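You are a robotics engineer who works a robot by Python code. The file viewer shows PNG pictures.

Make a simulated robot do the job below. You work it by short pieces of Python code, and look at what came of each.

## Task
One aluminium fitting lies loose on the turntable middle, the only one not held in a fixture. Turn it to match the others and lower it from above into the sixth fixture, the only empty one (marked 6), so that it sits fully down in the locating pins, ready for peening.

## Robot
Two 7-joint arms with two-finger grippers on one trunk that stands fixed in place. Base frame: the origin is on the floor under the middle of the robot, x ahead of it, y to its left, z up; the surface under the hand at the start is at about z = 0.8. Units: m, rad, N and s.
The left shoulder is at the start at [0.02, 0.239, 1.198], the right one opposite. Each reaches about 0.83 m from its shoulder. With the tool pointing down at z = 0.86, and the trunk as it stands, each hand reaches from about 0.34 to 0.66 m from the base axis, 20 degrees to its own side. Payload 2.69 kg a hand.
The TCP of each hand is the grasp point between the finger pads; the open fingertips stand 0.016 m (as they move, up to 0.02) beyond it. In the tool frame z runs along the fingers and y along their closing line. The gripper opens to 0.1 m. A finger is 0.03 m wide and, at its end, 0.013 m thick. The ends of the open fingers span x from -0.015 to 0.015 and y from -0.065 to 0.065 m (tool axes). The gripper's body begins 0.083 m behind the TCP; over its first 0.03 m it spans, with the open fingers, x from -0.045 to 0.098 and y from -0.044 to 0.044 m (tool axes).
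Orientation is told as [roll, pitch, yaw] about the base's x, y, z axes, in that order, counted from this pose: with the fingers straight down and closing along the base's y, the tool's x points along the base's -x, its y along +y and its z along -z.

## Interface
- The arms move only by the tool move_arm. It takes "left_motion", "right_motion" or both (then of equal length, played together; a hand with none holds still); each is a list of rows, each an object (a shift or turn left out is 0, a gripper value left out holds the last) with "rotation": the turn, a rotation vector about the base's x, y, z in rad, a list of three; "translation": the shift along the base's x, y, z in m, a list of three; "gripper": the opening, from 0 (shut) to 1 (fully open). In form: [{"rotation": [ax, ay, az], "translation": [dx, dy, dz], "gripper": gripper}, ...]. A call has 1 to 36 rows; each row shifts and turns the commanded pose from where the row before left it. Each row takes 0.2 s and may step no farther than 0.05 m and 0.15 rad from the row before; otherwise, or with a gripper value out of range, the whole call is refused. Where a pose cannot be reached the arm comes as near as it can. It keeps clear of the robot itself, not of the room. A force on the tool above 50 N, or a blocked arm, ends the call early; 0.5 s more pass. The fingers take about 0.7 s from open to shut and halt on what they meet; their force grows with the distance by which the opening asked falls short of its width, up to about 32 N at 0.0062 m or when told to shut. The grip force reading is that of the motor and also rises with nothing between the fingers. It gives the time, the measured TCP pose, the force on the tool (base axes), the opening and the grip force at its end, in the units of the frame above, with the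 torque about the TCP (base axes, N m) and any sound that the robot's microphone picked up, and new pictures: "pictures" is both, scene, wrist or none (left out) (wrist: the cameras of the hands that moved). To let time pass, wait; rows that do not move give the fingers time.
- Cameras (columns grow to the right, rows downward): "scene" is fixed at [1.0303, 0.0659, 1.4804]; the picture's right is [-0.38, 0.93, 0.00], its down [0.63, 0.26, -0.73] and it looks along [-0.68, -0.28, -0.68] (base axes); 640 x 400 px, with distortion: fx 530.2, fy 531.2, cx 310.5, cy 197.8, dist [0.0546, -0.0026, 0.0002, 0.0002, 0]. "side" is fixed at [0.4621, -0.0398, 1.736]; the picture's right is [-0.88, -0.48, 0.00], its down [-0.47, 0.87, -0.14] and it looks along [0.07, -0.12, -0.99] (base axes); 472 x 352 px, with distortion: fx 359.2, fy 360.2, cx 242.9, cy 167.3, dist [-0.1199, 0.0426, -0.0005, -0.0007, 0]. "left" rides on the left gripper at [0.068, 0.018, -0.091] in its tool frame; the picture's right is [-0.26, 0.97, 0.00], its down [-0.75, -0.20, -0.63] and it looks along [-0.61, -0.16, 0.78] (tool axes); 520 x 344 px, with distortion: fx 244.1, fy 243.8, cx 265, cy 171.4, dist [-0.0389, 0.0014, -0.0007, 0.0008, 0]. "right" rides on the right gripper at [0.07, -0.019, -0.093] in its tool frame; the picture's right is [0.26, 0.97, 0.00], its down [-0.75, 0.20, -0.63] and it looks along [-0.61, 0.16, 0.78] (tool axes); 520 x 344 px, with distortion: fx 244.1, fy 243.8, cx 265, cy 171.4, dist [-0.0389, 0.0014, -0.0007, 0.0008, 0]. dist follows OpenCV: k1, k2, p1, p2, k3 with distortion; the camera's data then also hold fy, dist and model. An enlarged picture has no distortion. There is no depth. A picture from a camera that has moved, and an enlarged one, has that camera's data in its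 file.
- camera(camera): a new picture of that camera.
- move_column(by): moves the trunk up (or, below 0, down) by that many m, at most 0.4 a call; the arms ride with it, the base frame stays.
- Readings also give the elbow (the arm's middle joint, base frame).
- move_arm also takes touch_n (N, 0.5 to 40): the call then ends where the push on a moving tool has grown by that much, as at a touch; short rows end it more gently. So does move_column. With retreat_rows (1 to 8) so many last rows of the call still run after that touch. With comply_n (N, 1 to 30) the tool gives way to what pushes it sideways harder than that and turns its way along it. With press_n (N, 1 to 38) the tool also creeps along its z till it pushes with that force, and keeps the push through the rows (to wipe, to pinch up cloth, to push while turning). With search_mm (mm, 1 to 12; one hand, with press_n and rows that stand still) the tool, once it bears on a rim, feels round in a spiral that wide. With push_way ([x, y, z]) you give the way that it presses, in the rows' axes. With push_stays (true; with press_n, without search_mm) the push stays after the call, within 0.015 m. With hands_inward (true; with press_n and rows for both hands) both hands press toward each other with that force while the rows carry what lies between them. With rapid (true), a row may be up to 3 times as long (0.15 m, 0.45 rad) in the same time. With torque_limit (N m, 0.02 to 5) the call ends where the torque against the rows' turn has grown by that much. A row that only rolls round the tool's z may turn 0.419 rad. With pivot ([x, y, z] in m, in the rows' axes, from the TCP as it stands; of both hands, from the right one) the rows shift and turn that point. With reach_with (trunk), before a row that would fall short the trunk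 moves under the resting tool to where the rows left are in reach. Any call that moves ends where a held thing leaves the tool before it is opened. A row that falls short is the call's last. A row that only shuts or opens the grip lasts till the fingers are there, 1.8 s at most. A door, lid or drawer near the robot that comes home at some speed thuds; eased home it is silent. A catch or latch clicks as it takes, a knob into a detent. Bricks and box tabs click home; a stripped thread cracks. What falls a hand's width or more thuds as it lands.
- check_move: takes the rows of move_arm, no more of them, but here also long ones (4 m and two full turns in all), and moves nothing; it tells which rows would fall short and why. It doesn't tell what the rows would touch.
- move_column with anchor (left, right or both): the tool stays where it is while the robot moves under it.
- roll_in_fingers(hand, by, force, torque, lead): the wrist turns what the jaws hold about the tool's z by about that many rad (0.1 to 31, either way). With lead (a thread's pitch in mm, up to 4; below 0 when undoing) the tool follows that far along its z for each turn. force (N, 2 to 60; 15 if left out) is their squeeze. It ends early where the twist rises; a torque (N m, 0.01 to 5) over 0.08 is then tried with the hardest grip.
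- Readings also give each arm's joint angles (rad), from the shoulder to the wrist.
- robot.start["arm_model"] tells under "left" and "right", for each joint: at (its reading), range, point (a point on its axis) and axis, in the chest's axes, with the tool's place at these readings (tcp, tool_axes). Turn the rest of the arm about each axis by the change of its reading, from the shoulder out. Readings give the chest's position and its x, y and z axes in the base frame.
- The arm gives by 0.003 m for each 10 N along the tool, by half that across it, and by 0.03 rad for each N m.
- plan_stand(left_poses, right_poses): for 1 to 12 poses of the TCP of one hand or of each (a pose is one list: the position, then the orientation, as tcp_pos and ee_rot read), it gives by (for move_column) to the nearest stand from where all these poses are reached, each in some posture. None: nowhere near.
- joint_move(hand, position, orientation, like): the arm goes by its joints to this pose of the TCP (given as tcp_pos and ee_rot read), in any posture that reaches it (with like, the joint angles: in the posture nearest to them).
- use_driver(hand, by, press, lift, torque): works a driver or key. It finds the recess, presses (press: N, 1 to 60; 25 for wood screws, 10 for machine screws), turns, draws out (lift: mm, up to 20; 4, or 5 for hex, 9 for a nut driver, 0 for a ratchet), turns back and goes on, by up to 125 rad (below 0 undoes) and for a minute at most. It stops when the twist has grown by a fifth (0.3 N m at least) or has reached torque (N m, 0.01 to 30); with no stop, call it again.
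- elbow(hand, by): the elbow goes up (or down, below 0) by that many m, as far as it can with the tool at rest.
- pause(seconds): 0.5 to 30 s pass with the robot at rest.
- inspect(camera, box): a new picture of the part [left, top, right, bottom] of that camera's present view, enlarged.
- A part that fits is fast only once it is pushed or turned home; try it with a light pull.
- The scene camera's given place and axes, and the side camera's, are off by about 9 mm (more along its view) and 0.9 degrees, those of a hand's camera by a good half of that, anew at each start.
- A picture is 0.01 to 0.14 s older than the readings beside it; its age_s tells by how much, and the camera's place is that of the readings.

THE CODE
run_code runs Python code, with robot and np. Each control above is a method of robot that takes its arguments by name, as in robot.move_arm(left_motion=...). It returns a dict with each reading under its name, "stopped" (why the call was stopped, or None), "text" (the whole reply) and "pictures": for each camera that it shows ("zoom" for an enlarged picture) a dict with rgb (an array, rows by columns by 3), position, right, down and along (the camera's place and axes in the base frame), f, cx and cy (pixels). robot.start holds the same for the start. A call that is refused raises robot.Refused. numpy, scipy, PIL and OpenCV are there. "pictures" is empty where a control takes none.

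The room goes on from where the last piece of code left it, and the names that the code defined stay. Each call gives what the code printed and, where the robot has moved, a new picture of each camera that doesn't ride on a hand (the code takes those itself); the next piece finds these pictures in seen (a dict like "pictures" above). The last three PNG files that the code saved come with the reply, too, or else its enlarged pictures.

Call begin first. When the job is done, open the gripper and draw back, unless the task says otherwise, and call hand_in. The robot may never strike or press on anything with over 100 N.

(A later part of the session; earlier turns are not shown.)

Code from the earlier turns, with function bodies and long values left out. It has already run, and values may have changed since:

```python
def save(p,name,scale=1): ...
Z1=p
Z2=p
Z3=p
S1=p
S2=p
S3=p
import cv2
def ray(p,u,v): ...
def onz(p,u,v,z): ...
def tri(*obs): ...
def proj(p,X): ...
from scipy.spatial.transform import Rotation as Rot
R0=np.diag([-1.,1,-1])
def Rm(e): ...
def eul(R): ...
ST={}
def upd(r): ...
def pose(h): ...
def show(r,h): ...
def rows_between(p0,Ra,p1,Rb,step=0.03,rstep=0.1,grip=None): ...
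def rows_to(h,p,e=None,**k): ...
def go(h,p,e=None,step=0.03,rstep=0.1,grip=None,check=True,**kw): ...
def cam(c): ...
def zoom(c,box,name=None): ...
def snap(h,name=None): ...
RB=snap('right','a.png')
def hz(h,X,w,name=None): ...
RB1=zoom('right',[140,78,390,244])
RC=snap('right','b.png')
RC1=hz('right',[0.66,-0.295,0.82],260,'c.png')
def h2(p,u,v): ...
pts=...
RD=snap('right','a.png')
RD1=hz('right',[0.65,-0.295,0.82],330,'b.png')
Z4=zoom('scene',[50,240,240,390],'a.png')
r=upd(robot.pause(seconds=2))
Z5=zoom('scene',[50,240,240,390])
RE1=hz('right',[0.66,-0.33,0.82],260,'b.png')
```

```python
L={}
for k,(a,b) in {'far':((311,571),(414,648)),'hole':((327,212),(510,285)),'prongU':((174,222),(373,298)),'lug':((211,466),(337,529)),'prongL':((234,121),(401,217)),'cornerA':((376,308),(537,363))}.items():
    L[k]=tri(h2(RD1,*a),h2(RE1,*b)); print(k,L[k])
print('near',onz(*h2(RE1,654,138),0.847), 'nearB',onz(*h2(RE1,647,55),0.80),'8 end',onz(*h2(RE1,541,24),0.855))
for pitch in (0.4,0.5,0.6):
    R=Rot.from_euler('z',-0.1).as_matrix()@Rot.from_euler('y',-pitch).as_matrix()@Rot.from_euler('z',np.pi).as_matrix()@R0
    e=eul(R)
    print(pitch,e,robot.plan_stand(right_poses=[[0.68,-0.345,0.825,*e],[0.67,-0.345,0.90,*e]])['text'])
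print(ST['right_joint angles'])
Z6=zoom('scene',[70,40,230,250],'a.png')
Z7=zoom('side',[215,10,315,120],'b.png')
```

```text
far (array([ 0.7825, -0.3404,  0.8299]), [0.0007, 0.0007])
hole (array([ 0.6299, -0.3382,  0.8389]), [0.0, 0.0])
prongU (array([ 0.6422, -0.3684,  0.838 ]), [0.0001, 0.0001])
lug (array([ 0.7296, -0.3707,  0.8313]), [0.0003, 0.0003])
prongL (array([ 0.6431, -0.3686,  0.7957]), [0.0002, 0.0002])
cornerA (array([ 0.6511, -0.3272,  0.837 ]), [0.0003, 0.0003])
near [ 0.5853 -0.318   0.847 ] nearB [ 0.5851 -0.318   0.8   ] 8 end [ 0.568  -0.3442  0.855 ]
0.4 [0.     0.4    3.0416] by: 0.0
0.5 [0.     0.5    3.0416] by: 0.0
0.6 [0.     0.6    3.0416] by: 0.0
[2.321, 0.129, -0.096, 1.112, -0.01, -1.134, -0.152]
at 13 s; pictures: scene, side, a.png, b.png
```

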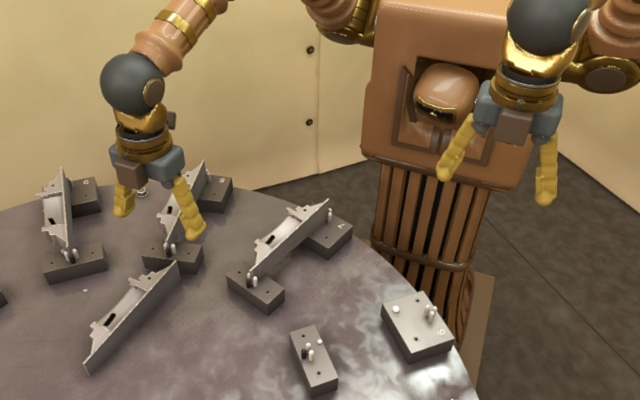

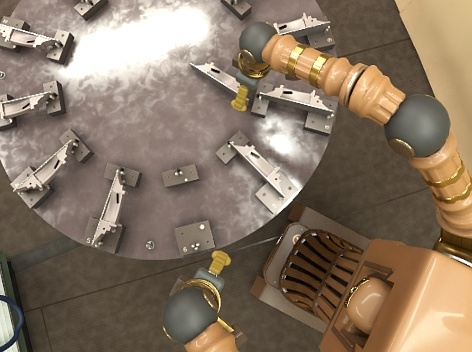

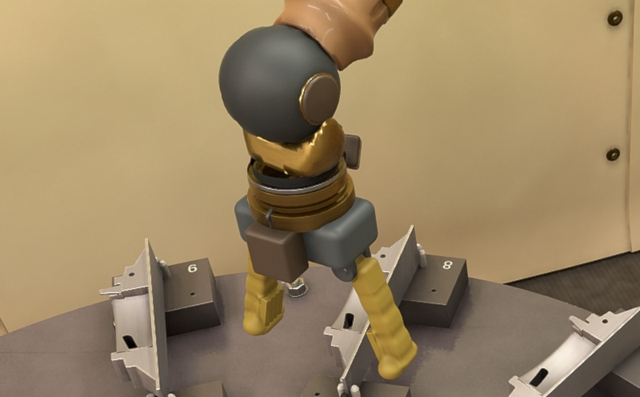

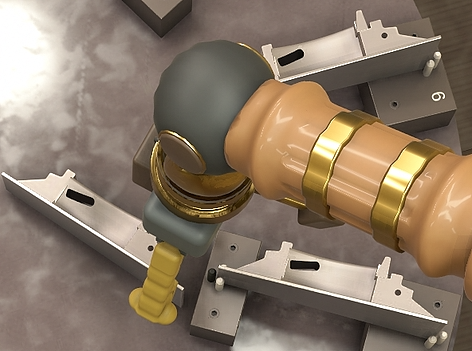

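```python
from scipy.optimize import least_squares
AM=robot.start['arm_model']
def fk(h,q,allp=False):
    m=AM[h]; R=np.eye(3); t=np.zeros(3); P=[]
    for i in range(7):
        a=np.array(m['axis'][i]); a=a/np.linalg.norm(a); p=np.array(m['point'][i])
        P.append(R@p+t)
        Ri=Rot.from_rotvec(a*(q[i]-m['at'][i])).as_matrix()
        t=t+R@(p-Ri@p); R=R@Ri
    C=np.array(ST['chest axes']).T; c=np.array(ST['chest position'])
    p=C@(R@np.array(m['tcp'])+t)+c; Rt=C@R@np.array(m['tool_axes']).T
    if allp: return p,Rt,np.array([C@x+c for x in P])
    return p,Rt
p,R=fk('right',ST['right_joint angles']); print(p,eul(R),pose('right')[0],ST['right_ee_rot'])
def ik(h,p,R,q0,wm=0.002):
    rg=np.array(AM[h]['range'])
    def f(q):
        a,B=fk(h,q); m=np.minimum(q-rg[:,0],rg[:,1]-q)
        return np.r_[a-p,0.2*Rot.from_matrix(B@R.T).as_rotvec(),wm*np.maximum(0,0.5-m)]
    s=least_squares(f,np.clip(q0,rg[:,0]+.01,rg[:,1]-.01),bounds=(rg[:,0],rg[:,1]),max_nfev=100)
    q=s.x; return q,np.linalg.norm(s.fun[:6]),np.minimum(q-rg[:,0],rg[:,1]-q).min()
def Rg(az,lean,flip): return Rot.from_euler('z',az).as_matrix()@Rot.from_euler('y',-lean).as_matrix()@Rot.from_euler('z',np.pi*flip).as_matrix()@R0
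rng=np.random.default_rng(0); rg=np.array(AM['right']['range'])
for lean in (0.5,0.6):
  sols=[]
  for i in range(25):
    q,e,m=ik('right',np.array([0.683,-0.345,0.822]),Rg(-0.112,lean,1),rng.uniform(rg[:,0],rg[:,1]))
    if e<1e-3 and not any(np.abs(q-s).max()<0.1 for s in sols):
        sols.append(q); q2,e2,m2=ik('right',np.array([0.52,-0.08,0.822]),Rg(-0.56,lean,1),q)
        print(lean,q,round(m,2),'elbow',fk('right',q,1)[2][3],'\n   ->',q2,round(e2,4),round(m2,2))
```

```text
[ 0.5689 -0.328   0.9506] [-0.0024 -0.0675 -0.0043] [ 0.5897 -0.328   0.9408] [-0.003, -0.052, -0.002]
0.5 [ 1.2605 -0.222  -2.144   0.9553 -0.7967  1.3296 -0.479 ] 0.18 elbow [ 0.3262 -0.192   0.9564] 
   -> [ 1.5079 -0.4014 -2.5656  0.0349 -0.928   1.6403  1.0043] 0.1096 0.0
0.5 [ 1.6694  0.5986  1.1998  0.9558 -1.5714 -0.9178 -2.605 ] 0.4 elbow [ 0.2982 -0.3977  1.0559] 
   -> [ 1.7554  0.2591  1.218   1.6154 -1.8808 -1.4336 -1.1746] 0.0 0.57
0.5 [ 1.8999 -0.0707 -0.5439  0.9558  0.8837 -0.6269  2.6261] 0.33 elbow [ 0.3302 -0.2313  1.1192] 
   -> [2.0257 0.0986 0.845  1.6153 1.543  1.104  2.0255] 0.0 0.5
0.5 [ 1.9218 -0.0301 -0.449   0.9555 -2.3989  0.5907 -0.4555] 0.37 elbow [ 0.3288 -0.2419  1.1248] 
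   -> [ 2.3896 -0.4014  0.0849  1.7309 -2.8623  0.2324  0.6369] 0.0517 0.0
0.5 [1.9186 0.3975 0.4636 0.9556 2.2932 0.617  0.3737] 0.57 elbow [ 0.3099 -0.3514  1.1171] 
   -> [2.0257 0.0986 0.845  1.6153 1.543  1.104  2.0255] 0.0 0.5
0.5 [1.8492 0.4906 0.7219 0.9556 1.9864 0.7192 0.4792] 0.88 elbow [ 0.305  -0.3735  1.0982] 
   -> [2.0225 0.1014 0.8497 1.6153 1.539  1.1086 2.0254] 0.0 0.5
0.5 [1.5551 0.6214 1.461  0.9556 1.3852 1.0212 0.5247] 0.92 elbow [ 0.2958 -0.4026  1.0312] 
   -> [1.6833 0.2808 1.3121 1.6153 1.1941 1.5071 1.9406] 0.0 0.5
0.5 [1.4027 0.6138 1.8029 0.9556 1.1577 1.1497 0.48  ] 0.76 elbow [ 0.2939 -0.401   0.9987] 
   -> [1.6833 0.2808 1.3121 1.6153 1.1941 1.5071 1.9406] 0.0 0.5
0.5 [1.2914 0.5787 2.0656 0.9556 0.9816 1.243  0.4251] 0.5 elbow [ 0.2936 -0.3933  0.974 ] 
   -> [1.6833 0.2808 1.3121 1.6153 1.1941 1.5071 1.9406] 0.0 0.5
0.6 [1.5426 0.6855 1.4558 1.0879 1.2616 0.9356 0.6496] 1.05 elbow [ 0.2846 -0.4201  1.0279] 
   -> [1.7211 0.2487 1.2364 1.6533 1.1371 1.5071 2.0271] 0.0 0.5
0.6 [ 1.9824  0.0051 -0.331   1.0878 -2.3868  0.3894 -0.5663] 0.41 elbow [ 0.3232 -0.25    1.1422] 
   -> [ 1.9911  0.0985  0.882   1.6534 -1.744  -1.1936 -1.0145] 0.0 0.5
0.6 [ 1.5122  0.6876  1.5165  1.088  -1.9144 -0.96   -2.502 ] 0.5 elbow [ 0.284  -0.4206  1.0216] 
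   -> [ 1.7214  0.2488  1.2364  1.6535 -2.0044 -1.5071 -1.1144] 0.0 0.5
0.6 [ 1.9786 -0.0056 -0.3511  1.088   0.7955 -0.3981  2.5522] 0.4 elbow [ 0.3237 -0.2471  1.1413] 
   -> [1.9909 0.0986 0.882  1.6534 1.3974 1.1937 2.1271] 0.0 0.5
0.6 [1.7242 0.6408 1.0815 1.0879 1.4896 0.777  0.691 ] 1.04 elbow [ 0.2896 -0.4106  1.067 ] 
   -> [1.7853 0.2241 1.1544 1.6533 1.1957 1.4408 2.0556] 0.0 0.57
0.6 [1.9562 0.4324 0.4514 1.0879 2.0787 0.4729 0.5789] 0.78 elbow [ 0.3029 -0.3622  1.1263] 
   -> [1.9909 0.0986 0.882  1.6534 1.3974 1.1937 2.1271] 0.0 0.5
0.6 [ 1.9198  0.4898  0.5828  1.0878 -1.2281 -0.5379 -2.502 ] 0.5 elbow [ 0.2996 -0.3761  1.1156] 
   -> [ 1.9911  0.0986  0.882   1.6534 -1.7441 -1.1937 -1.0145] 0.0 0.5
0.6 [1.8109 0.5935 0.8829 1.0879 1.633  0.6852 0.6923] 0.99 elbow [ 0.2931 -0.4002  1.0872] 
   -> [1.8914 0.1692 1.0163 1.6534 1.2957 1.3209 2.0967] 0.0 0.57
0.6 [1.3643 0.6768 1.8108 1.0879 1.0634 1.0731 0.5793] 0.75 elbow [ 0.2817 -0.4183  0.9905] 
   -> [1.7211 0.2487 1.2364 1.6533 1.1371 1.5071 2.0271] 0.0 0.5
at 13 s; pictures: none, as the robot has not moved
```

```python
_fk=fk
def fk(h,q,allp=False):
    o=_fk(h,q,allp); T=Rot.from_euler('y',0.0165).as_matrix()
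    return (T@o[0],T@o[1])+((o[2]@T.T,) if allp else ())
p,R=fk('right',ST['right_joint angles']); print(p,eul(R),pose('right')[0])
go('right',[0.60,-0.335,1.0],[0,-0.3,0])
tgt=np.array([0.655,-0.342,0.97]); Rt=Rg(-0.112,0.5,1)
q,e,m=ik('right',tgt,Rt,np.array([1.75,0.6,1.1,0.96,-1.5,-0.92,-2.55])); print(q,e,m)
r=upd(robot.joint_move(hand='right',position=tgt.tolist(),orientation=eul(Rt).tolist(),like=q.tolist())); print(r['text'])
RF=snap('right','a.png')
```

```text
[ 0.5845 -0.328   0.9411] [-0.0025 -0.051  -0.0043] [ 0.5897 -0.328   0.9408]
t 14.5 stop None right [ 0.598  -0.3378  0.9977] [-0.001 -0.297 -0.004] F [0.1, -0.9, 1.4] T [-0.03, -0.02, -0.01] w 0.1001 gf 0.0
[ 1.9642  0.7326  1.2676  1.2135 -1.5712 -1.2053 -2.5394] 1.3311480488178205e-06 0.4626164923961511
t: 17.8
left_tcp_pos: [0.4608, 0.1013, 1.0484]
left_ee_rot: [0.001, 0.001, 0.0]
left_contact_force: [-0.3, 1.1, 0.2]
left_ft_torque: [0.0, 0.03, 0.01]
left_gripper_width: 0.1
left_grip_force: 0.1
left_joint angles: [2.74, -0.037, 0.394, 1.497, -0.134, -1.248, 0.421]
left_elbow: [0.1708, 0.2147, 1.3268]
right_tcp_pos: [0.6544, -0.3424, 0.9698]
right_ee_rot: [-0.001, 0.496, 3.031]
right_contact_force: [0.3, -0.5, -0.3]
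right_ft_torque: [-0.02, -0.01, -0.01]
right_gripper_width: 0.1001
right_grip_force: 0.1
right_joint angles: [2.025, 0.73, 1.166, 1.234, -1.508, -1.162, -2.536]
right_elbow: [0.2541, -0.4324, 1.143]
trunk travel left (down, up): [-0.265, 0.425]
chest position: [0.0184, -0.001, 1.0389]
chest axes: [[0.9998, 0.0001, -0.0173], [-0.0001, 1.0, 0.0], [0.0173, 0.0, 0.9998]]
at 18 s; pictures: scene, side, a.png
```

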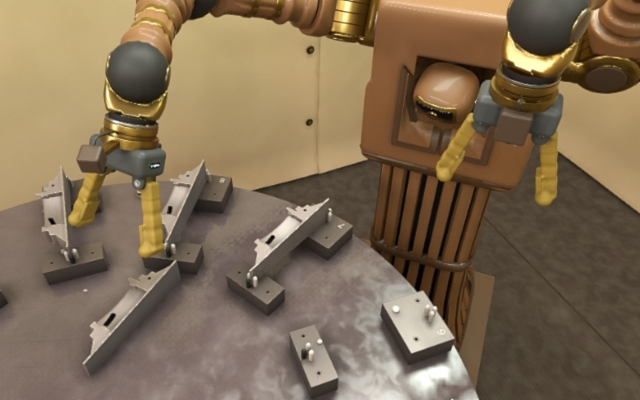

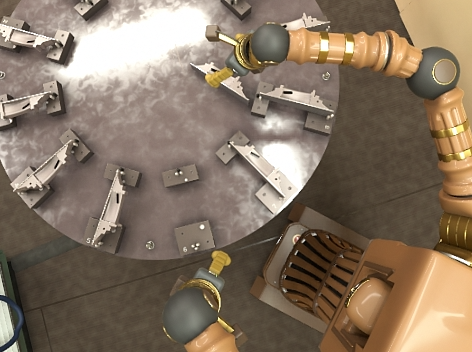

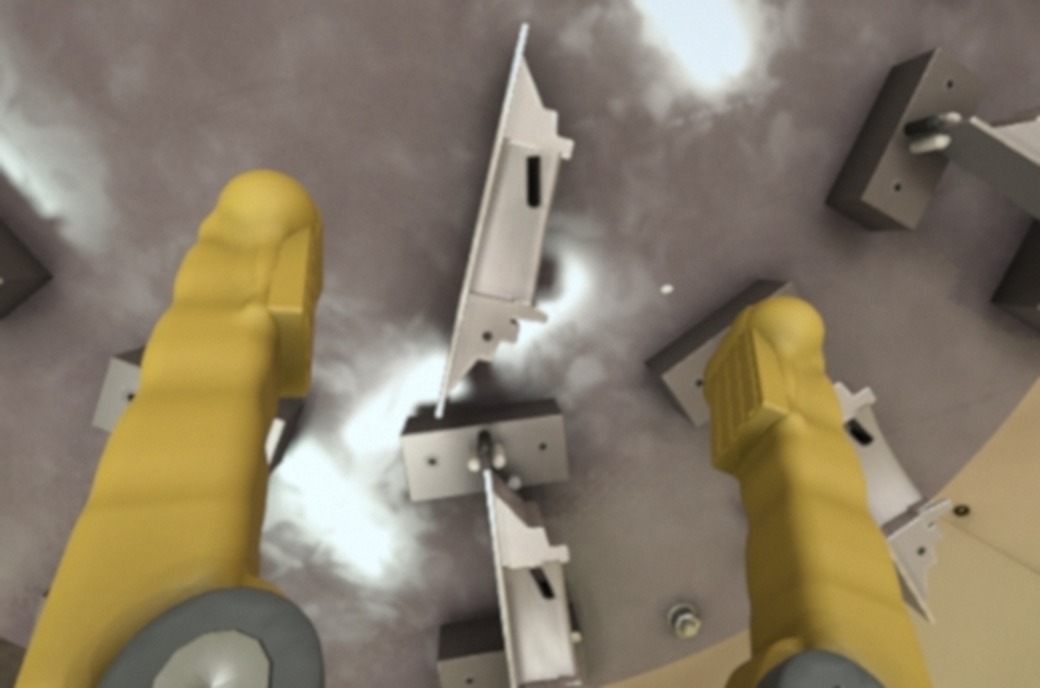

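```python
RF1=hz('right',[0.675,-0.34,0.84],330,'a.png')
go('right',[0.665,-0.343,0.91],Rg(-0.112,0.5,1))
RG1=hz('right',[0.675,-0.34,0.84],440,'b.png')
print(ST['right_joint angles'])
```

```text
t 18.9 stop None right [ 0.667  -0.3416  0.9093] [-0.001  0.494  3.034] F [0.0, -0.3, -0.2] T [0.0, 0.05, -0.01] w 0.1001 gf 0.2
[1.918, 0.721, 1.145, 1.227, -1.557, -1.052, -2.505]
at 19 s; pictures: scene, side, a.png, b.png
```

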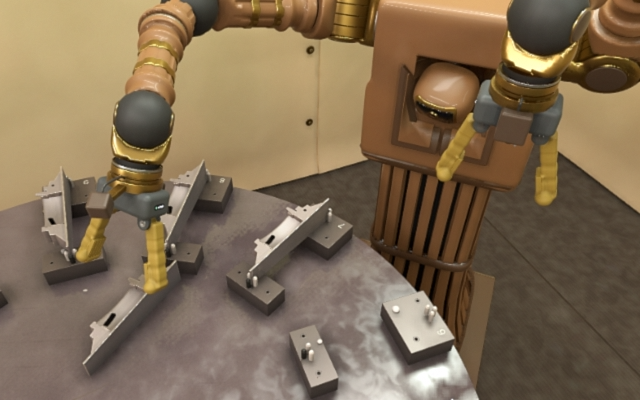

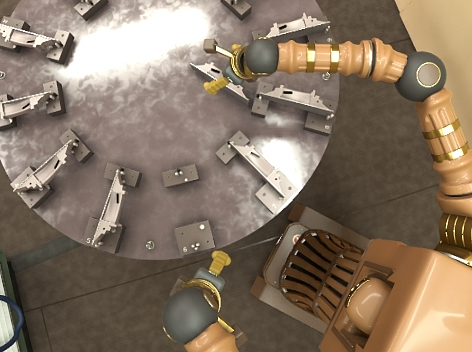

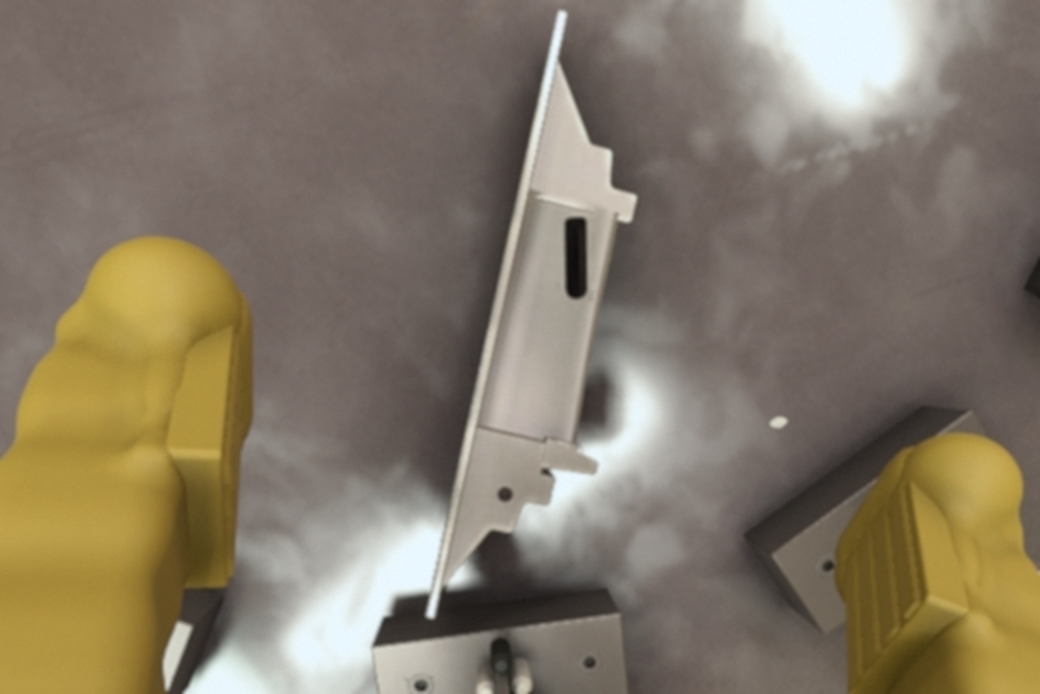

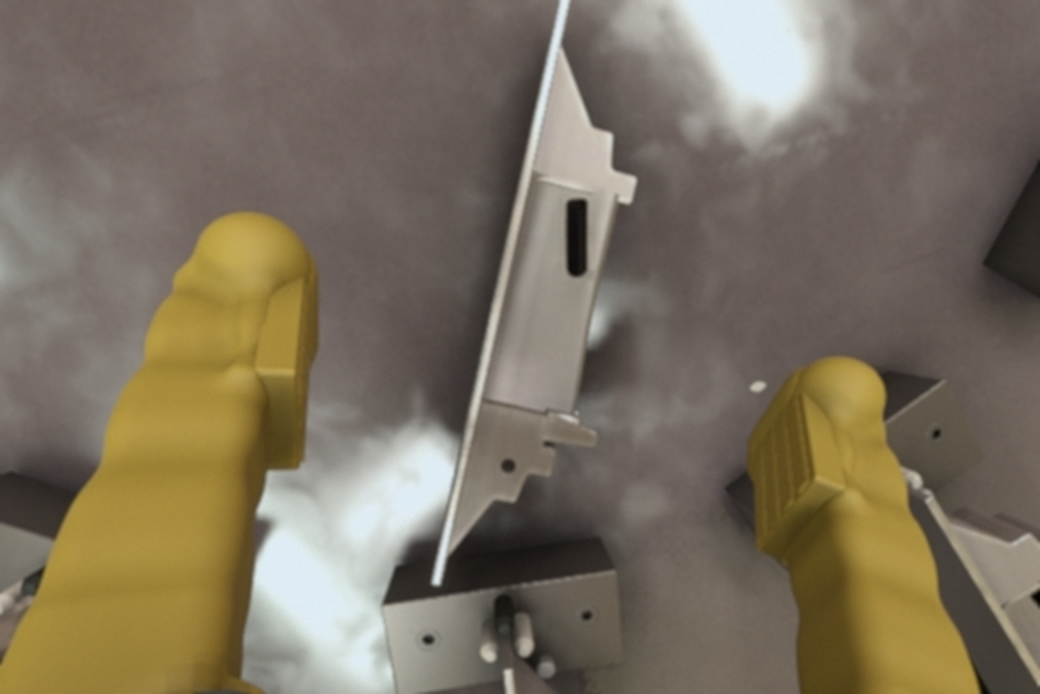

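```python
def corr(p,x):
    # x: 6 mount errors in camera axes
    C=np.c_[p['right'],p['down'],p['along']]
    C2=C@Rot.from_rotvec(x[3:6]).as_matrix()
    q=dict(p); q['position']=np.array(p['position'])+C@x[:3]; q['right'],q['down'],q['along']=C2.T
    return q
def BA(obs,camof,verbose=True,sig={}):
    # obs: {name:[(pic,u,v)]}
    names=list(obs); cams=sorted({camof(o[0]) for v in obs.values() for o in v})
    X0=np.array([tri(*obs[n])[0] for n in names])
    def f(z):
        res=[]
        cx={c:z[6*i:6*i+6] for i,c in enumerate(cams)}; X=z[6*len(cams):].reshape(-1,3)
        for n,P in zip(names,X):
            for p,u,v in obs[n]:
                q=corr(p,cx[camof(p)]); d=np.linalg.norm(P-q['position'])
                res+=list((proj(q,P)-[u,v])/p['f']*d/0.0005)
        for c in cams:
            s=1 if c in('scene','side') else 0.55
            res+=list(cx[c]/np.r_[[0.008*s]*3,[0.012*s]*3])
        return np.array(res)
    s=least_squares(f,np.r_[np.zeros(6*len(cams)),X0.ravel()],x_scale=0.001,loss='soft_l1')
    cx={c:s.x[6*i:6*i+6] for i,c in enumerate(cams)}; X=dict(zip(names,s.x[6*len(cams):].reshape(-1,3)))
    if verbose:
        print(cx); i=0
        for n in names:
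            k=len(obs[n]); print(n,X[n],'res mm',np.round(np.linalg.norm(s.fun[i:i+2*k].reshape(-1,2),axis=1)*0.5,1)); i+=2*k
    return cx,X
def camof(p):
    if 'cam' in p: return p['cam']
    if abs(p['position'][0]-1.0303)<1e-3: return 'scene'
    if abs(p['position'][2]-1.736)<1e-3: return 'side'
    return 'right'
OB={}
for k,(a,b) in pts.items(): OB['o_'+k]=[h2(RB1,*a),h2(RC1,*b)]
OB['o_near']+=[(Z1,355,53),(S1,365,263)]; OB['o_far']+=[(Z1,158,333),(S1,77,115)]; OB['o_hole']+=[(Z1,292,103),(S1,310,207)]
OB['fleck']=[h2(RC,306,139),h2(RD,135,66),h2(RF,667,289),h2(RF1,779,422),h2(RG1,758,386),(Z1,44,132)]
OB['8a']=[h2(RB,334,131),h2(RC,115,20),h2(RF,543,447),h2(RF1,590,662),h2(RG1,587,615),(Z1,220,23)]
OB['8b']=[h2(RB,497,138),h2(RC,301,20),h2(RF,432,462),h2(RF1,421,686),h2(RG1,428,639),(Z1,315,36),(S1,415,225)]
OB['8a']+=[(S1,443,128)]
OB['7a']=[h2(RB1,915,114),h2(RC,585,107),(Z3,176,262),(S3,173,73)]
OB['7b']=[h2(RC1,838,27),(Z3,256,318),(S3,120,124)]
OB['far']=[h2(RD1,311,571),h2(RE1,414,648),h2(RF1,563,12),(Z4,160,322)]
OB['near']=[h2(RE1,654,138),h2(RF1,431,616),h2(RG1,436,584),(Z4,398,56)]
OB['hole']=[h2(RD1,327,212),h2(RE1,510,285),h2(RF1,505,494),h2(RG1,508,466),(Z4,329,101)]
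OB['cornerA']=[h2(RD1,376,308),h2(RE1,537,363),h2(RF1,478,427),h2(RG1,483,401)]
OB['prongU']=[h2(RD1,174,222),h2(RE1,373,298),h2(RF1,597,467),h2(RG1,596,438)]
OB['lug']=[h2(RD1,211,466),h2(RE1,337,529),h2(RF1,634,208),h2(RG1,634,190)]
for k,(a,b) in {'6black':((117,245),(188,59)),'6restO':((400,119),(260,231)),'6restI':((166,218),(211,90)),'6h1':((466,94),(277,276)),'6h2':((462,211),(200,253)),'6h3':((116,202),(228,65)),'6h4':((163,316),(158,82)),'6end':((519,114),(242,297)),'6oL':((498,109),(247,285)),'6oR':((511,129),(232,289)),'6iL':((131,227),(198,69)),'6iR':((140,249),(183,72))}.items(): OB[k]=[(Z2,*a),(S2,*b)]
OB['7in']=[(Z3,207,260),(S3,139,89),h2(RC1,735,43)];OB['7out']=[(Z3,429,53),(S3,313,258)]
CX,X=BA(OB,camof)
```

```text
{'right': array([-0.0032,  0.0064,  0.0054,  0.014 ,  0.0098,  0.0105]), 'scene': array([ 0.0684, -0.056 ,  0.1179, -0.0954, -0.084 ,  0.0609]), 'side': array([-0.2449, -0.0166,  0.1242,  0.0042,  0.307 , -0.0102])}
o_near [ 0.5736 -0.2791  0.8497] res mm [1.2 5.  2.5 2.3]
o_far [ 0.7417 -0.287   0.8472] res mm [ 2.3  5.7  0.4 18.1]
o_hole [ 0.6134 -0.295   0.8477] res mm [0.6 0.4 0.3 2.5]
o_prongU [ 0.6283 -0.3217  0.8466] res mm [0.3 0.3]
o_prongL [ 0.6274 -0.3212  0.8079] res mm [0.9 0.8]
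o_nearB [ 0.5702 -0.2786  0.8091] res mm [1.1 0.9]
o_lug [ 0.7105 -0.3162  0.8376] res mm [0.5 0.4]
o_cornerA [ 0.6316 -0.2826  0.8463] res mm [0.5 0.5]
fleck [ 0.6586 -0.4405  0.8108] res mm [2.9 6.6 0.5 0.7 0.8 1.2]
8a [ 0.5694 -0.3735  0.8398] res mm [  0.2 177.9   0.6   0.5   1.6   8.7   0.5]
8b [ 0.5588 -0.3165  0.8416] res mm [  1.7 184.7   1.1   1.    2.1  10.1   0.7]
7a [ 0.5667 -0.2321  0.8279] res mm [ 15.  159.5   0.4   3.6]
7b [ 0.5584 -0.2235  0.6741] res mm [ 0.4 50.9  0.6]
far [ 0.7578 -0.3412  0.8488] res mm [ 6.1  0.3 13.1  1.2]
near [ 0.5881 -0.3174  0.8527] res mm [1.2 1.4 0.3 4.4]
hole [ 0.628  -0.3369  0.8501] res mm [1.9 1.2 0.8 0.7 1.9]
cornerA [ 0.6484 -0.327   0.8477] res mm [1.8 0.9 1.2 0.5]
prongU [ 0.6399 -0.3653  0.849 ] res mm [2.4 1.1 1.4 0.2]
lug [ 0.7202 -0.3685  0.8423] res mm [3.9 0.5 0.8 0.6]
6black [ 0.6566 -0.0895  0.8646] res mm [0.4 0.4]
6restO [ 0.5501 -0.01    0.8301] res mm [0.1 0.1]
6restI [ 0.6307 -0.0817  0.8434] res mm [0.1 0.1]
6h1 [0.5214 0.0117 0.8166] res mm [1.1 1. ]
6h2 [0.5813 0.0239 0.829 ] res mm [1.1 1. ]
6h3 [ 0.6279 -0.1054  0.8358] res mm [0.1 0.1]
6h4 [ 0.666  -0.0695  0.8367] res mm [0.5 0.5]
6end [0.5447 0.0373 0.8527] res mm [0.4 0.4]
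6oL [0.5453 0.0287 0.8526] res mm [0.2 0.2]
6oR [0.554  0.0358 0.8556] res mm [0. 0.]
6iL [ 0.6473 -0.0873  0.8632] res mm [0.1 0.1]
6iR [ 0.6555 -0.0799  0.866 ] res mm [0. 0.]
7in [ 0.5641 -0.2461  0.7162] res mm [59.1  0.3 32.2]
7out [ 0.4077 -0.1596  0.8372] res mm [0.4 0.4]
at 19 s; pictures: none, as the robot has not moved
```

```python
OB['8a'][1]=h2(RC,585,107); OB['8b'][1]=h2(RC1,838,27)
OB['7a']=[h2(RB1,915,114),(Z3,176,262),(S3,173,73)]
OB['7b']=[(Z3,256,318),(S3,120,124)]
OB['7in']=[(Z3,207,260),(S3,139,89)]
CX,X=BA(OB,camof)
```

```text
{'right': array([-0.001 ,  0.0043, -0.0008,  0.0095,  0.0034,  0.0043]), 'scene': array([ 0.0127, -0.0025, -0.0096,  0.0172,  0.0131, -0.0093]), 'side': array([ 0.0018, -0.0011, -0.0245,  0.0002,  0.0061,  0.0074])}
o_near [ 0.5677 -0.2781  0.8513] res mm [1.3 1.7 0.5 0.2]
o_far [ 0.7597 -0.282   0.8353] res mm [0.6 1.1 0.3 0.1]
o_hole [ 0.6117 -0.2944  0.8461] res mm [1.  0.7 0.1 0.3]
o_prongU [ 0.626  -0.3223  0.847 ] res mm [0.6 0.6]
o_prongL [ 0.6253 -0.322   0.8078] res mm [1.1 1. ]
o_nearB [ 0.5669 -0.2786  0.8081] res mm [1.3 1. ]
o_lug [ 0.71   -0.3167  0.8386] res mm [0.6 0.6]
o_cornerA [ 0.6294 -0.2824  0.8466] res mm [0.7 0.6]
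fleck [ 0.6601 -0.4458  0.8022] res mm [0.8 0.7 0.2 0.3 1.7 0.3]
8a [ 0.5673 -0.3758  0.8358] res mm [1.1 1.8 0.9 0.8 0.1 0.3 0.2]
8b [ 0.5545 -0.3157  0.8362] res mm [1.6 1.9 0.5 0.2 0.6 0.1 0.3]
7a [ 0.559  -0.221   0.8362] res mm [0.4 0.5 0.2]
7b [ 0.5771 -0.1626  0.8362] res mm [0.1 0.1]
far [ 0.7772 -0.3404  0.8354] res mm [1.4 0.9 1.  0.4]
near [ 0.5858 -0.3175  0.8507] res mm [0.4 0.3 0.4 0.5]
hole [ 0.6279 -0.3379  0.8459] res mm [0.6 0.4 0.4 0.2 0.4]
cornerA [ 0.6491 -0.327   0.8431] res mm [0.5 0.5 0.7 0.5]
prongU [ 0.6401 -0.3674  0.8443] res mm [0.6 0.4 0.6 0.5]
lug [ 0.7249 -0.37    0.8374] res mm [1.4 0.2 1.1 1.3]
6black [ 0.658  -0.0695  0.8531] res mm [0.5 0.5]
6restO [0.5355 0.0282 0.8422] res mm [0. 0.]
6restI [ 0.63   -0.0563  0.8422] res mm [0. 0.]
6h1 [0.5052 0.0542 0.8381] res mm [0.2 0.2]
6h2 [0.5715 0.0681 0.8379] res mm [0.1 0.1]
6h3 [ 0.6284 -0.0819  0.8381] res mm [0.3 0.3]
6h4 [ 0.6742 -0.0407  0.8384] res mm [0.2 0.2]
6end [0.5215 0.0808 0.8559] res mm [0. 0.]
6oL [0.5225 0.0707 0.8559] res mm [0.2 0.2]
6oR [0.5318 0.0791 0.8563] res mm [0. 0.]
6iL [ 0.6467 -0.0667  0.8525] res mm [0.2 0.2]
6iR [ 0.6563 -0.0585  0.8539] res mm [0.3 0.3]
7in [ 0.5735 -0.1912  0.8672] res mm [0.5 0.6]
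7out [ 0.3902 -0.1342  0.8839] res mm [0.1 0.1]
at 19 s; pictures: none, as the robot has not moved
```

```python
def C(p): return corr(p,CX[camof(p)])
def onplane(p,u,v,P0,n):
    o,d=ray(p,u,v); return o+d*((np.array(P0)-o)@n)/(d@n)
a=X['far']-X['near']; a[2]=0; a/=np.linalg.norm(a); nrm=np.array([a[1],-a[0],0]); print(a,np.arctan2(a[1],a[0]))
for uv in ((615,205),(597,300),(578,405)):
    P=onz(*h2(C(RG1),*uv),0.832); print('side',P,(P-X['near'])@a,(P-X['near'])@nrm)
ao=X['o_far']-X['o_near']; ao[2]=0; ao/=np.linalg.norm(ao); no=np.array([ao[1],-ao[0],0])
for uv in ((455,348),(450,302),(380,425),(368,378),(548,275),(540,232)):
    P=onplane(*h2(C(RC1),*uv),X['o_near']+0.030*no,no); print('face',P,(P-X['o_near'])@ao)
G=X['near']+0.095*a+0.0142*nrm; G[2]=0.826; print(G)
for lean in (0.15,0.25,0.35,0.45):
    print(lean,ik('right',G,Rg(-0.119,lean,1),np.array(ST['right_joint angles'])),robot.check_move(right_motion=rows_to('right',G,Rg(-0.119,lean,1)))['text'])
```

```text
[ 0.9929 -0.119   0.    ] -0.119243350711909
side [ 0.7208 -0.3664  0.832 ] 0.13985544755665238 0.03251463031103146
side [ 0.6879 -0.3644  0.832 ] 0.10695380950085198 0.03442858995811373
side [ 0.6494 -0.3624  0.832 ] 0.06843274130227778 0.03700110676844482
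face [ 0.6694 -0.3102  0.8289] 0.1023586546188461
face [ 0.6718 -0.3102  0.8074] 0.10477852816276409
face [ 0.6977 -0.3107  0.8369] 0.13063485474403658
face [ 0.7057 -0.3109  0.8123] 0.1386395818085072
face [ 0.637  -0.3095  0.8284] 0.06991804466202522
face [ 0.6381 -0.3095  0.8084] 0.07106886012302042
[ 0.6785 -0.3429  0.826 ]
0.15 (array([ 1.5735,  0.3265,  1.551 ,  0.3446, -1.5736, -1.4007, -3.002 ]), np.float64(0.00026970432952269153), np.float64(2.3714363805993344e-13)) right hand would fall short: row 4 (row 4: joint 7 at its end (1 is at the shoulder); short by 0.009 m and 0.035 rad; no clear posture reaches the last pose from here; it does with the tool turned by [0.314, -0.419, 0.052] rad about the base axes; with reach_with the robot looks for a place from which the rows are in reach)
0.25 (array([ 1.5992,  0.505 ,  1.4642,  0.7174, -1.5716, -1.2761, -2.798 ]), np.float64(1.3816891442117017e-05), np.float64(0.20397682712894039)) every row is in reach
0.35 (array([ 1.6483,  0.5955,  1.3451,  0.9191, -1.5714, -1.134 , -2.6698]), np.float64(7.051780720506066e-06), np.float64(0.33218073096294454)) every row is in reach
0.45 (array([ 1.7286,  0.6478,  1.1758,  1.071 , -1.5713, -0.97  , -2.5463]), np.float64(1.9535334219173443e-06), np.float64(0.45564379764991925)) every row is in reach
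at 19 s; pictures: scene, side
```

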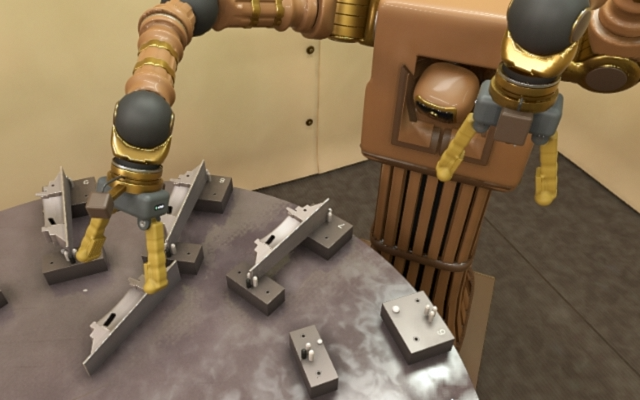

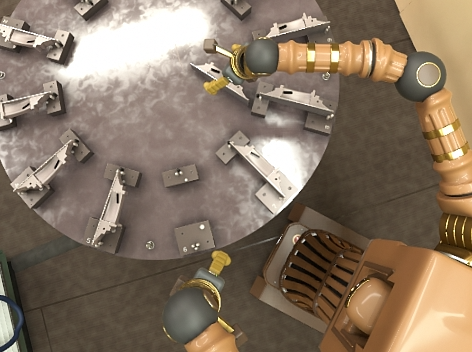

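```python
b=X['6black']-X['6end']; b[2]=0; print(np.linalg.norm(b)); b/=np.linalg.norm(b); az6=np.arctan2(b[1],b[0]); nb=np.array([b[1],-b[0],0])
c6=(X['6black']+X['6end'])/2; print(az6,c6)
for lean in (0.3,0.35,0.45,0.55):
  for z in (0.86,0.90):
    P=c6+0.016*nb; P[2]=z
    q,e,m=ik('right',P,Rg(az6,lean,1),np.array([1.75,0.0,1.2,1.0,-1.8,-1.4,-1.2]),wm=0.0005)
    print(lean,P,q,round(e,4),round(m,2),robot.plan_stand(right_poses=[[*P,*eul(Rg(az6,lean,1))]])['text'])
    rows=rows_to('right',[0.6,-0.2,0.95],Rg(-0.4,lean,1),step=0.045,rstep=0.14)+rows_between(np.array([0.6,-0.2,0.95]),Rg(-0.4,lean,1),P+[0,0,0.04],Rg(az6,lean,1))+rows_between(P+[0,0,0.04],R0,P,R0,step=0.01)
    print('   ',robot.check_move(right_motion=rows)['text'])
```

```text
0.20305387118544216
-0.833557879509328 [0.5897 0.0057 0.8545]
0.3 [ 0.5779 -0.0051  0.86  ] [ 1.7413 -0.052   1.3358  0.9793 -1.5961 -1.5395 -1.2885] 0.0 0.35 by: 0.0
    every row is in reach
0.3 [ 0.5779 -0.0051  0.9   ] [ 1.8436 -0.0664  1.2836  0.9577 -1.4778 -1.5507 -1.3222] 0.0 0.33 by: 0.0
    every row is in reach
0.35 [ 0.5779 -0.0051  0.86  ] [ 1.7479 -0.0626  1.3176  0.9977 -1.627  -1.5446 -1.2597] 0.0 0.34 by: 0.0
    every row is in reach
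0.35 [ 0.5779 -0.0051  0.9   ] [ 1.8494 -0.0759  1.2704  0.9784 -1.512  -1.5551 -1.2939] 0.0 0.33 by: 0.0
    every row is in reach
0.45 [ 0.5779 -0.0051  0.86  ] [ 1.7604 -0.0874  1.2774  1.0284 -1.6848 -1.5573 -1.2045] 0.0 0.31 by: 0.1
    right hand would fall short: row 11, 12, 13, 14, 15, 16 (row 11: the arm would meet the other arm; short by 0.013 m and 0.035 rad; the last pose is in reach with the trunk moved by 0.1 m; with reach_with the robot looks for a place from which the rows are in reach)
0.45 [ 0.5779 -0.0051  0.9   ] [ 1.8606 -0.0983  1.2396  1.0142 -1.576  -1.5665 -1.2396] 0.0 0.3 by: 0.1
    right hand would fall short: row 11 (row 11: the arm would meet the other arm; short by 0.028 m and 0.07 rad; the last pose is in reach with the trunk moved by 0.1 m; with reach_with the robot looks for a place from which the rows are in reach)
0.55 [ 0.5779 -0.0051  0.86  ] [ 1.7707 -0.1165  1.2343  1.0516 -1.7389 -1.5739 -1.1529] 0.0 0.28 by: 0.1
    right hand would fall short: row 10, 11, 12, 13, 14, 15, 16 (row 10: the arm would meet the other arm; short by 0.02 m and 0.052 rad; the last pose is in reach with the trunk moved by 0.1 m; with reach_with the robot looks for a place from which the rows are in reach)
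0.55 [ 0.5779 -0.0051  0.9   ] [ 1.8701 -0.1249  1.2048  1.043  -1.6357 -1.5817 -1.1886] 0.0 0.28 by: None
    right hand would fall short: row 10, 11, 15, 16 (row 10: the arm would meet the other arm; short by 0.017 m and 0.035 rad; the last pose is in reach with the trunk moved by 0.15 m; with reach_with the robot looks for a place from which the rows are in reach)
at 19 s; pictures: scene, side
```

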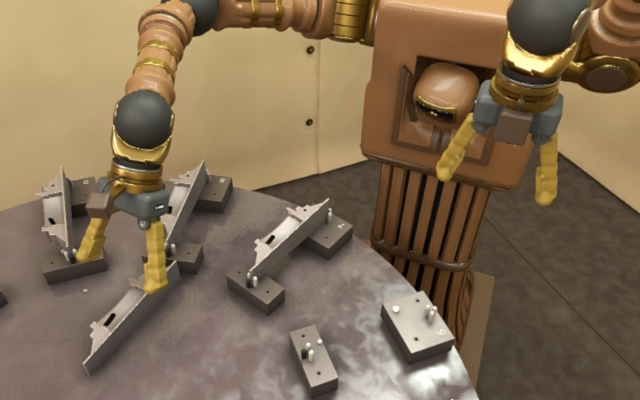

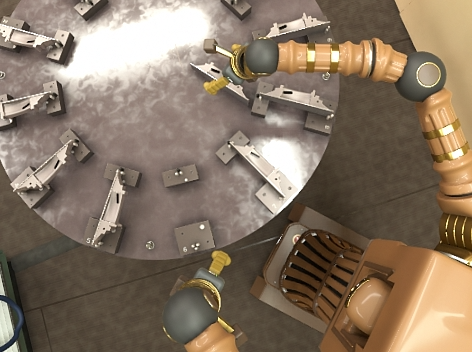

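```python
PL=np.array([0.425,0.19,0.92]); RL=Rg(-0.65,0.45,0)
rows=rows_to('left',[0.43,0.22,1.0],Rg(-0.4,0.3,0))+rows_between(np.array([0.43,0.22,1.0]),Rg(-0.4,0.3,0),PL,RL)
print(robot.check_move(left_motion=rows)['text'])
go('left',[0.43,0.22,1.0],Rg(-0.4,0.3,0))
go('left',PL,RL)
print(ST['left_joint angles'],ST['left_elbow'])
LA=snap('left','a.png'); LA['cam']='left'
LA1=hz('left',[0.56,0.04,0.85],130,'b.png'); LA1['cam']='left'
```

```text
every row is in reach
t 21.3 stop None left [0.4306 0.2204 1.0019] [-0.002 -0.299 -0.399] F [-0.3, -0.3, -0.2] T [0.0, 0.01, 0.01] w 0.1 gf 0.0
t 22.7 stop None left [0.4227 0.19   0.9208] [ 0.    -0.451 -0.65 ] F [-0.4, 0.1, 0.0] T [-0.02, -0.03, 0.01] w 0.1 gf 0.1
[2.82, 0.375, 0.197, 2.258, -0.599, -0.262, -0.101] [0.1451, 0.3521, 1.3166]
at 23 s; pictures: scene, side, a.png, b.png
```

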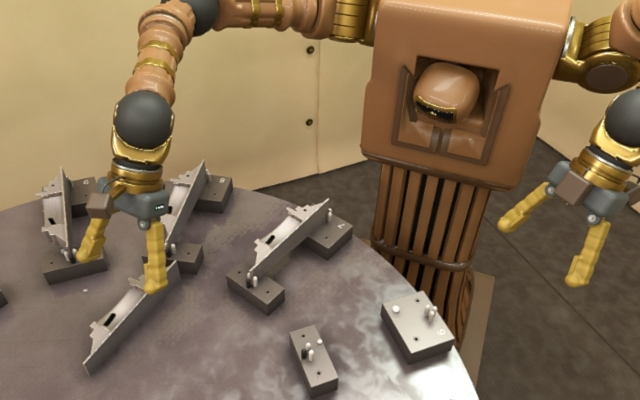

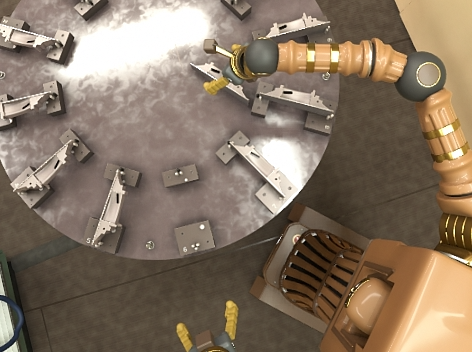

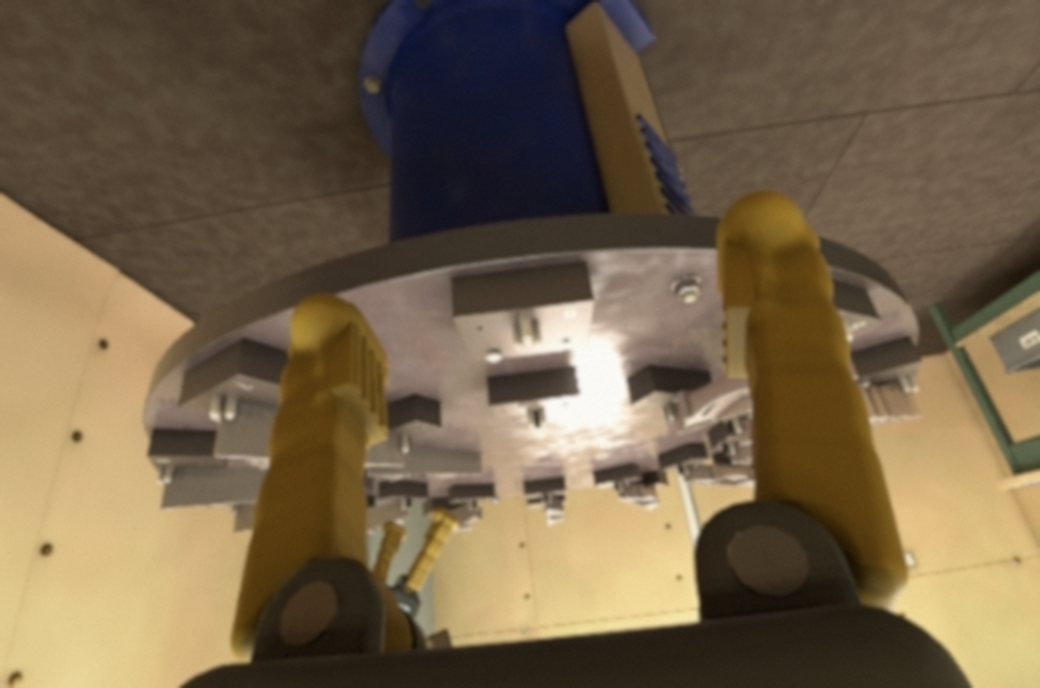

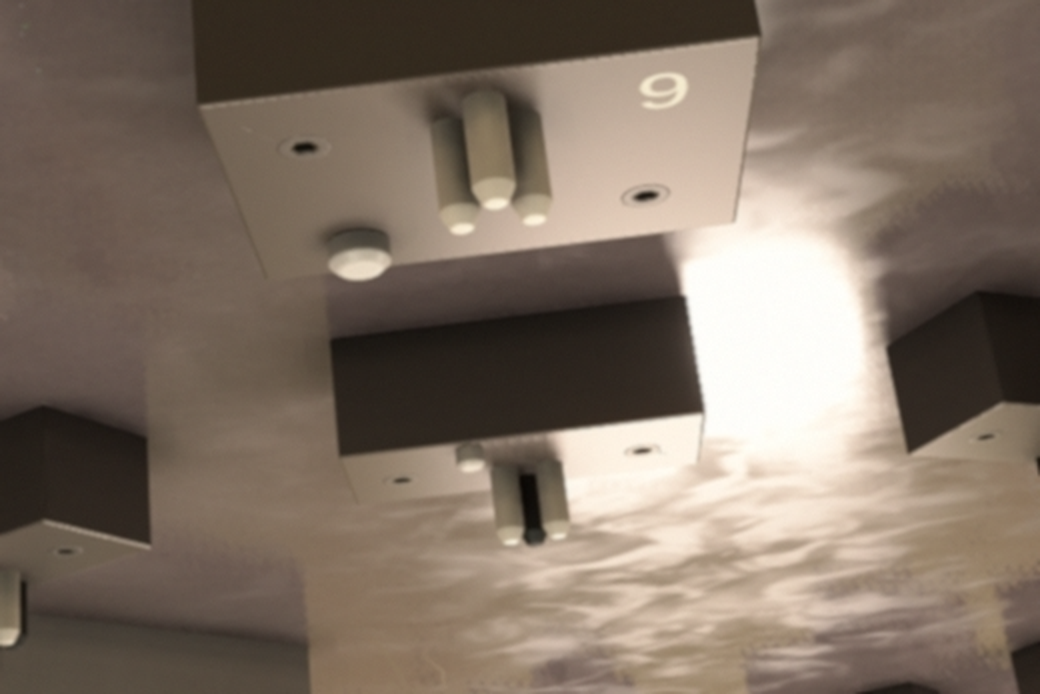

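```python
LEAN=0.33
go('right',[0.65,-0.30,0.97],Rg(-0.2,LEAN,1))
go('right',[0.50,-0.17,0.96],Rg(-0.30,LEAN,1))
RH1=hz('right',[0.49,-0.165,0.86],400,'a.png')
go('right',[0.595,-0.022,0.955],Rg(az6,LEAN,1))
print(ST['right_joint angles'],ST['right_elbow'])
RI1=hz('right',[0.65,-0.062,0.85],130,'b.png')
RI2=hz('right',[0.535,0.062,0.85],130,'c.png')
```

```text
t 24.6 stop None right [ 0.6491 -0.3005  0.9706] [0.001 0.336 2.941] F [0.0, -0.6, 0.4] T [-0.04, 0.05, 0.0] w 0.1001 gf 0.0
t 27.0 stop None right [ 0.5017 -0.1717  0.9594] [0.006 0.333 2.84 ] F [-0.1, -0.4, -0.7] T [-0.02, 0.02, 0.0] w 0.1001 gf 0.1
t 28.8 stop None right [ 0.5916 -0.0213  0.9562] [0.004 0.327 2.308] F [0.0, 1.0, 0.0] T [-0.01, 0.0, -0.02] w 0.1001 gf 0.0
[2.0, -0.094, 1.138, 0.881, -1.281, -1.55, -1.431] [0.3157, -0.1784, 1.1587]
at 29 s; pictures: scene, side, a.png, b.png, c.png
```

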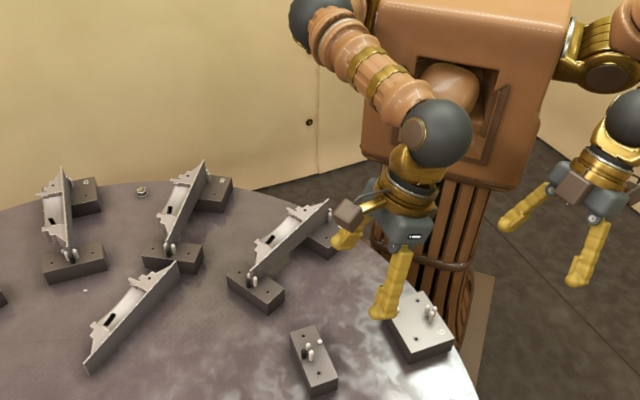

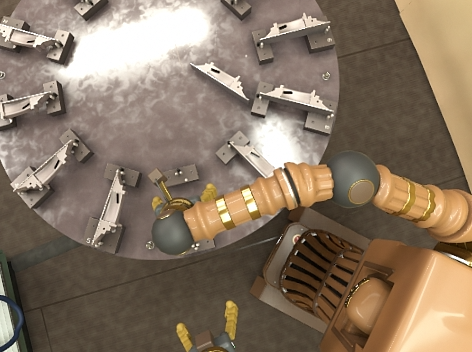

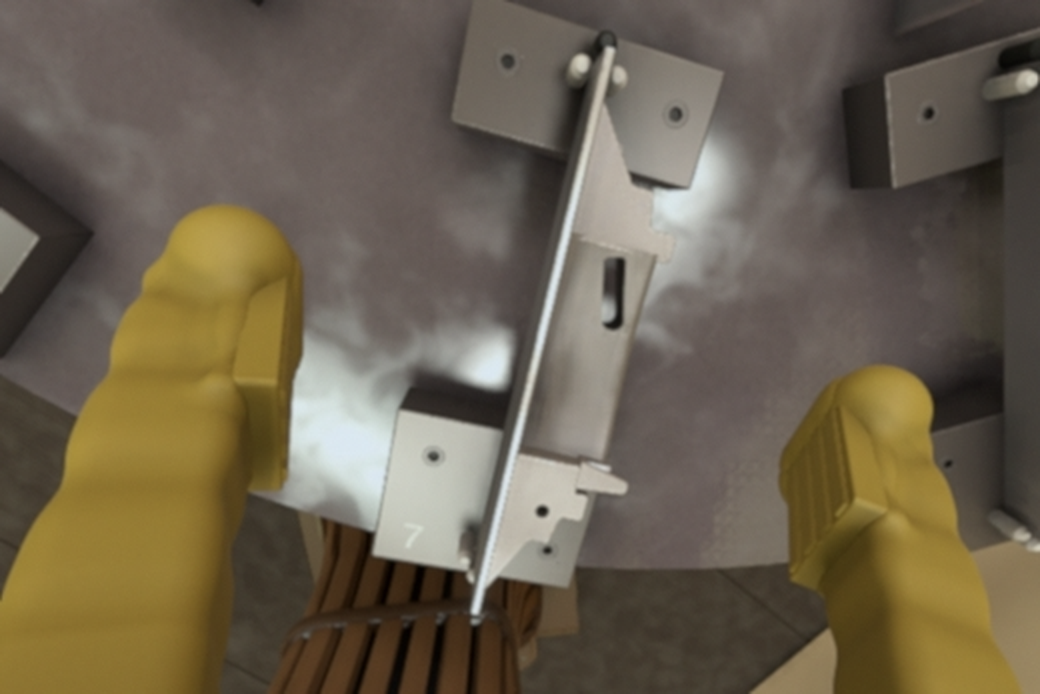

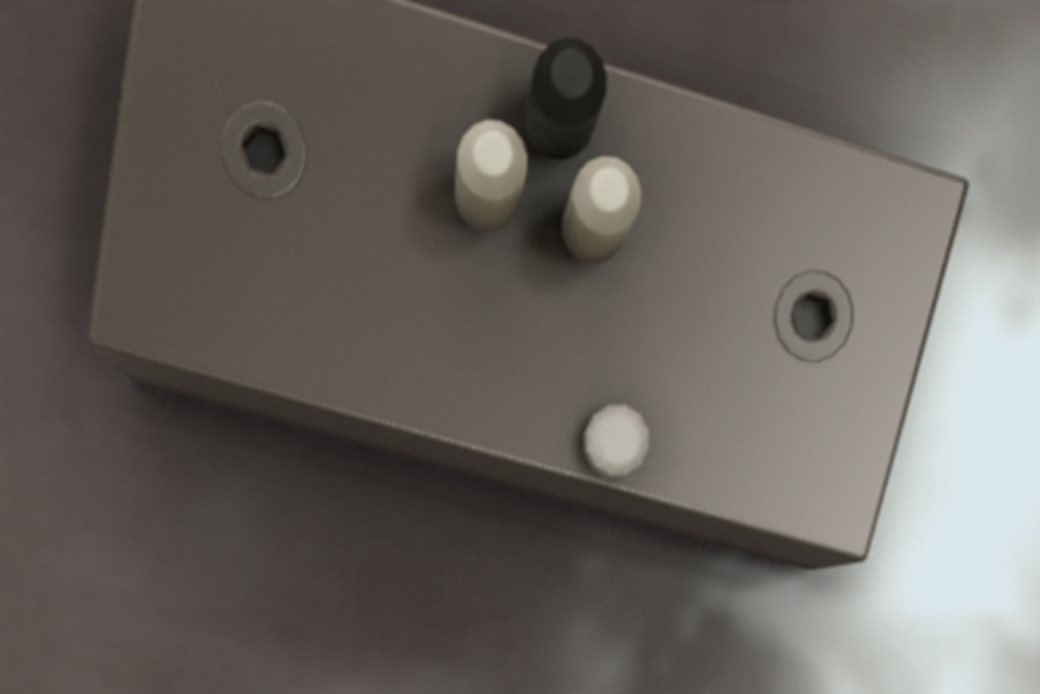

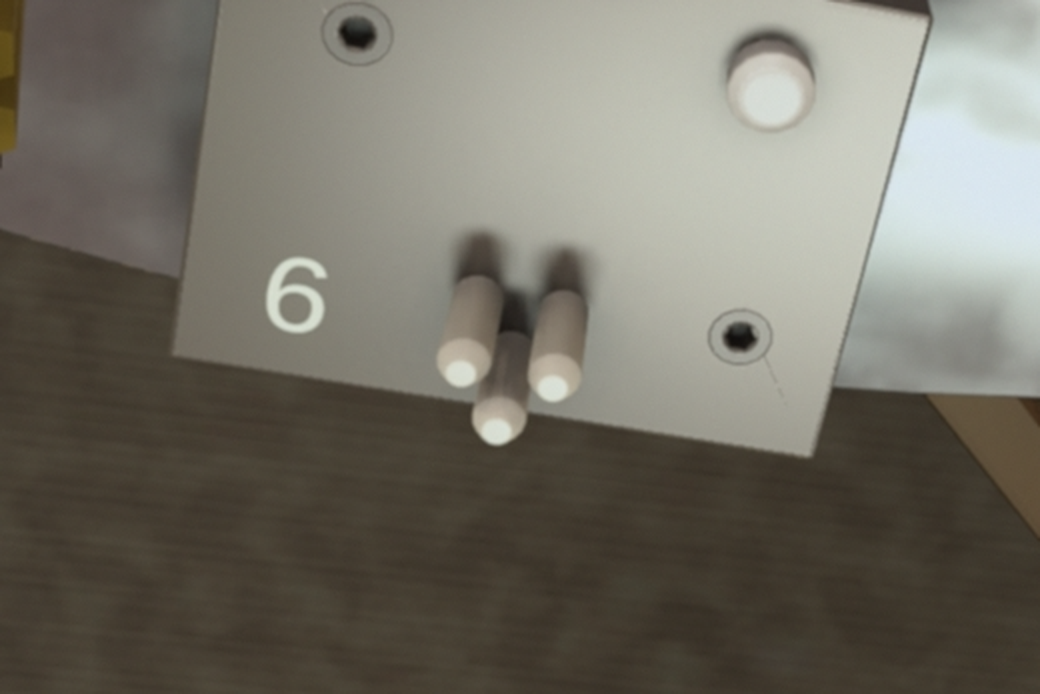

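```python
go('right',[0.600,-0.030,0.90],Rg(az6,LEAN,1))
RJ1=hz('right',[0.65,-0.062,0.85],180,'a.png')
RJ2=hz('right',[0.535,0.062,0.85],150,'b.png')
```

```text
t 29.8 stop None right [ 0.5989 -0.0312  0.9   ] [-0.002  0.33   2.306] F [0.2, -0.6, -0.1] T [-0.01, 0.02, -0.02] w 0.1001 gf 0.0
at 30 s; pictures: scene, side, a.png, b.png
```

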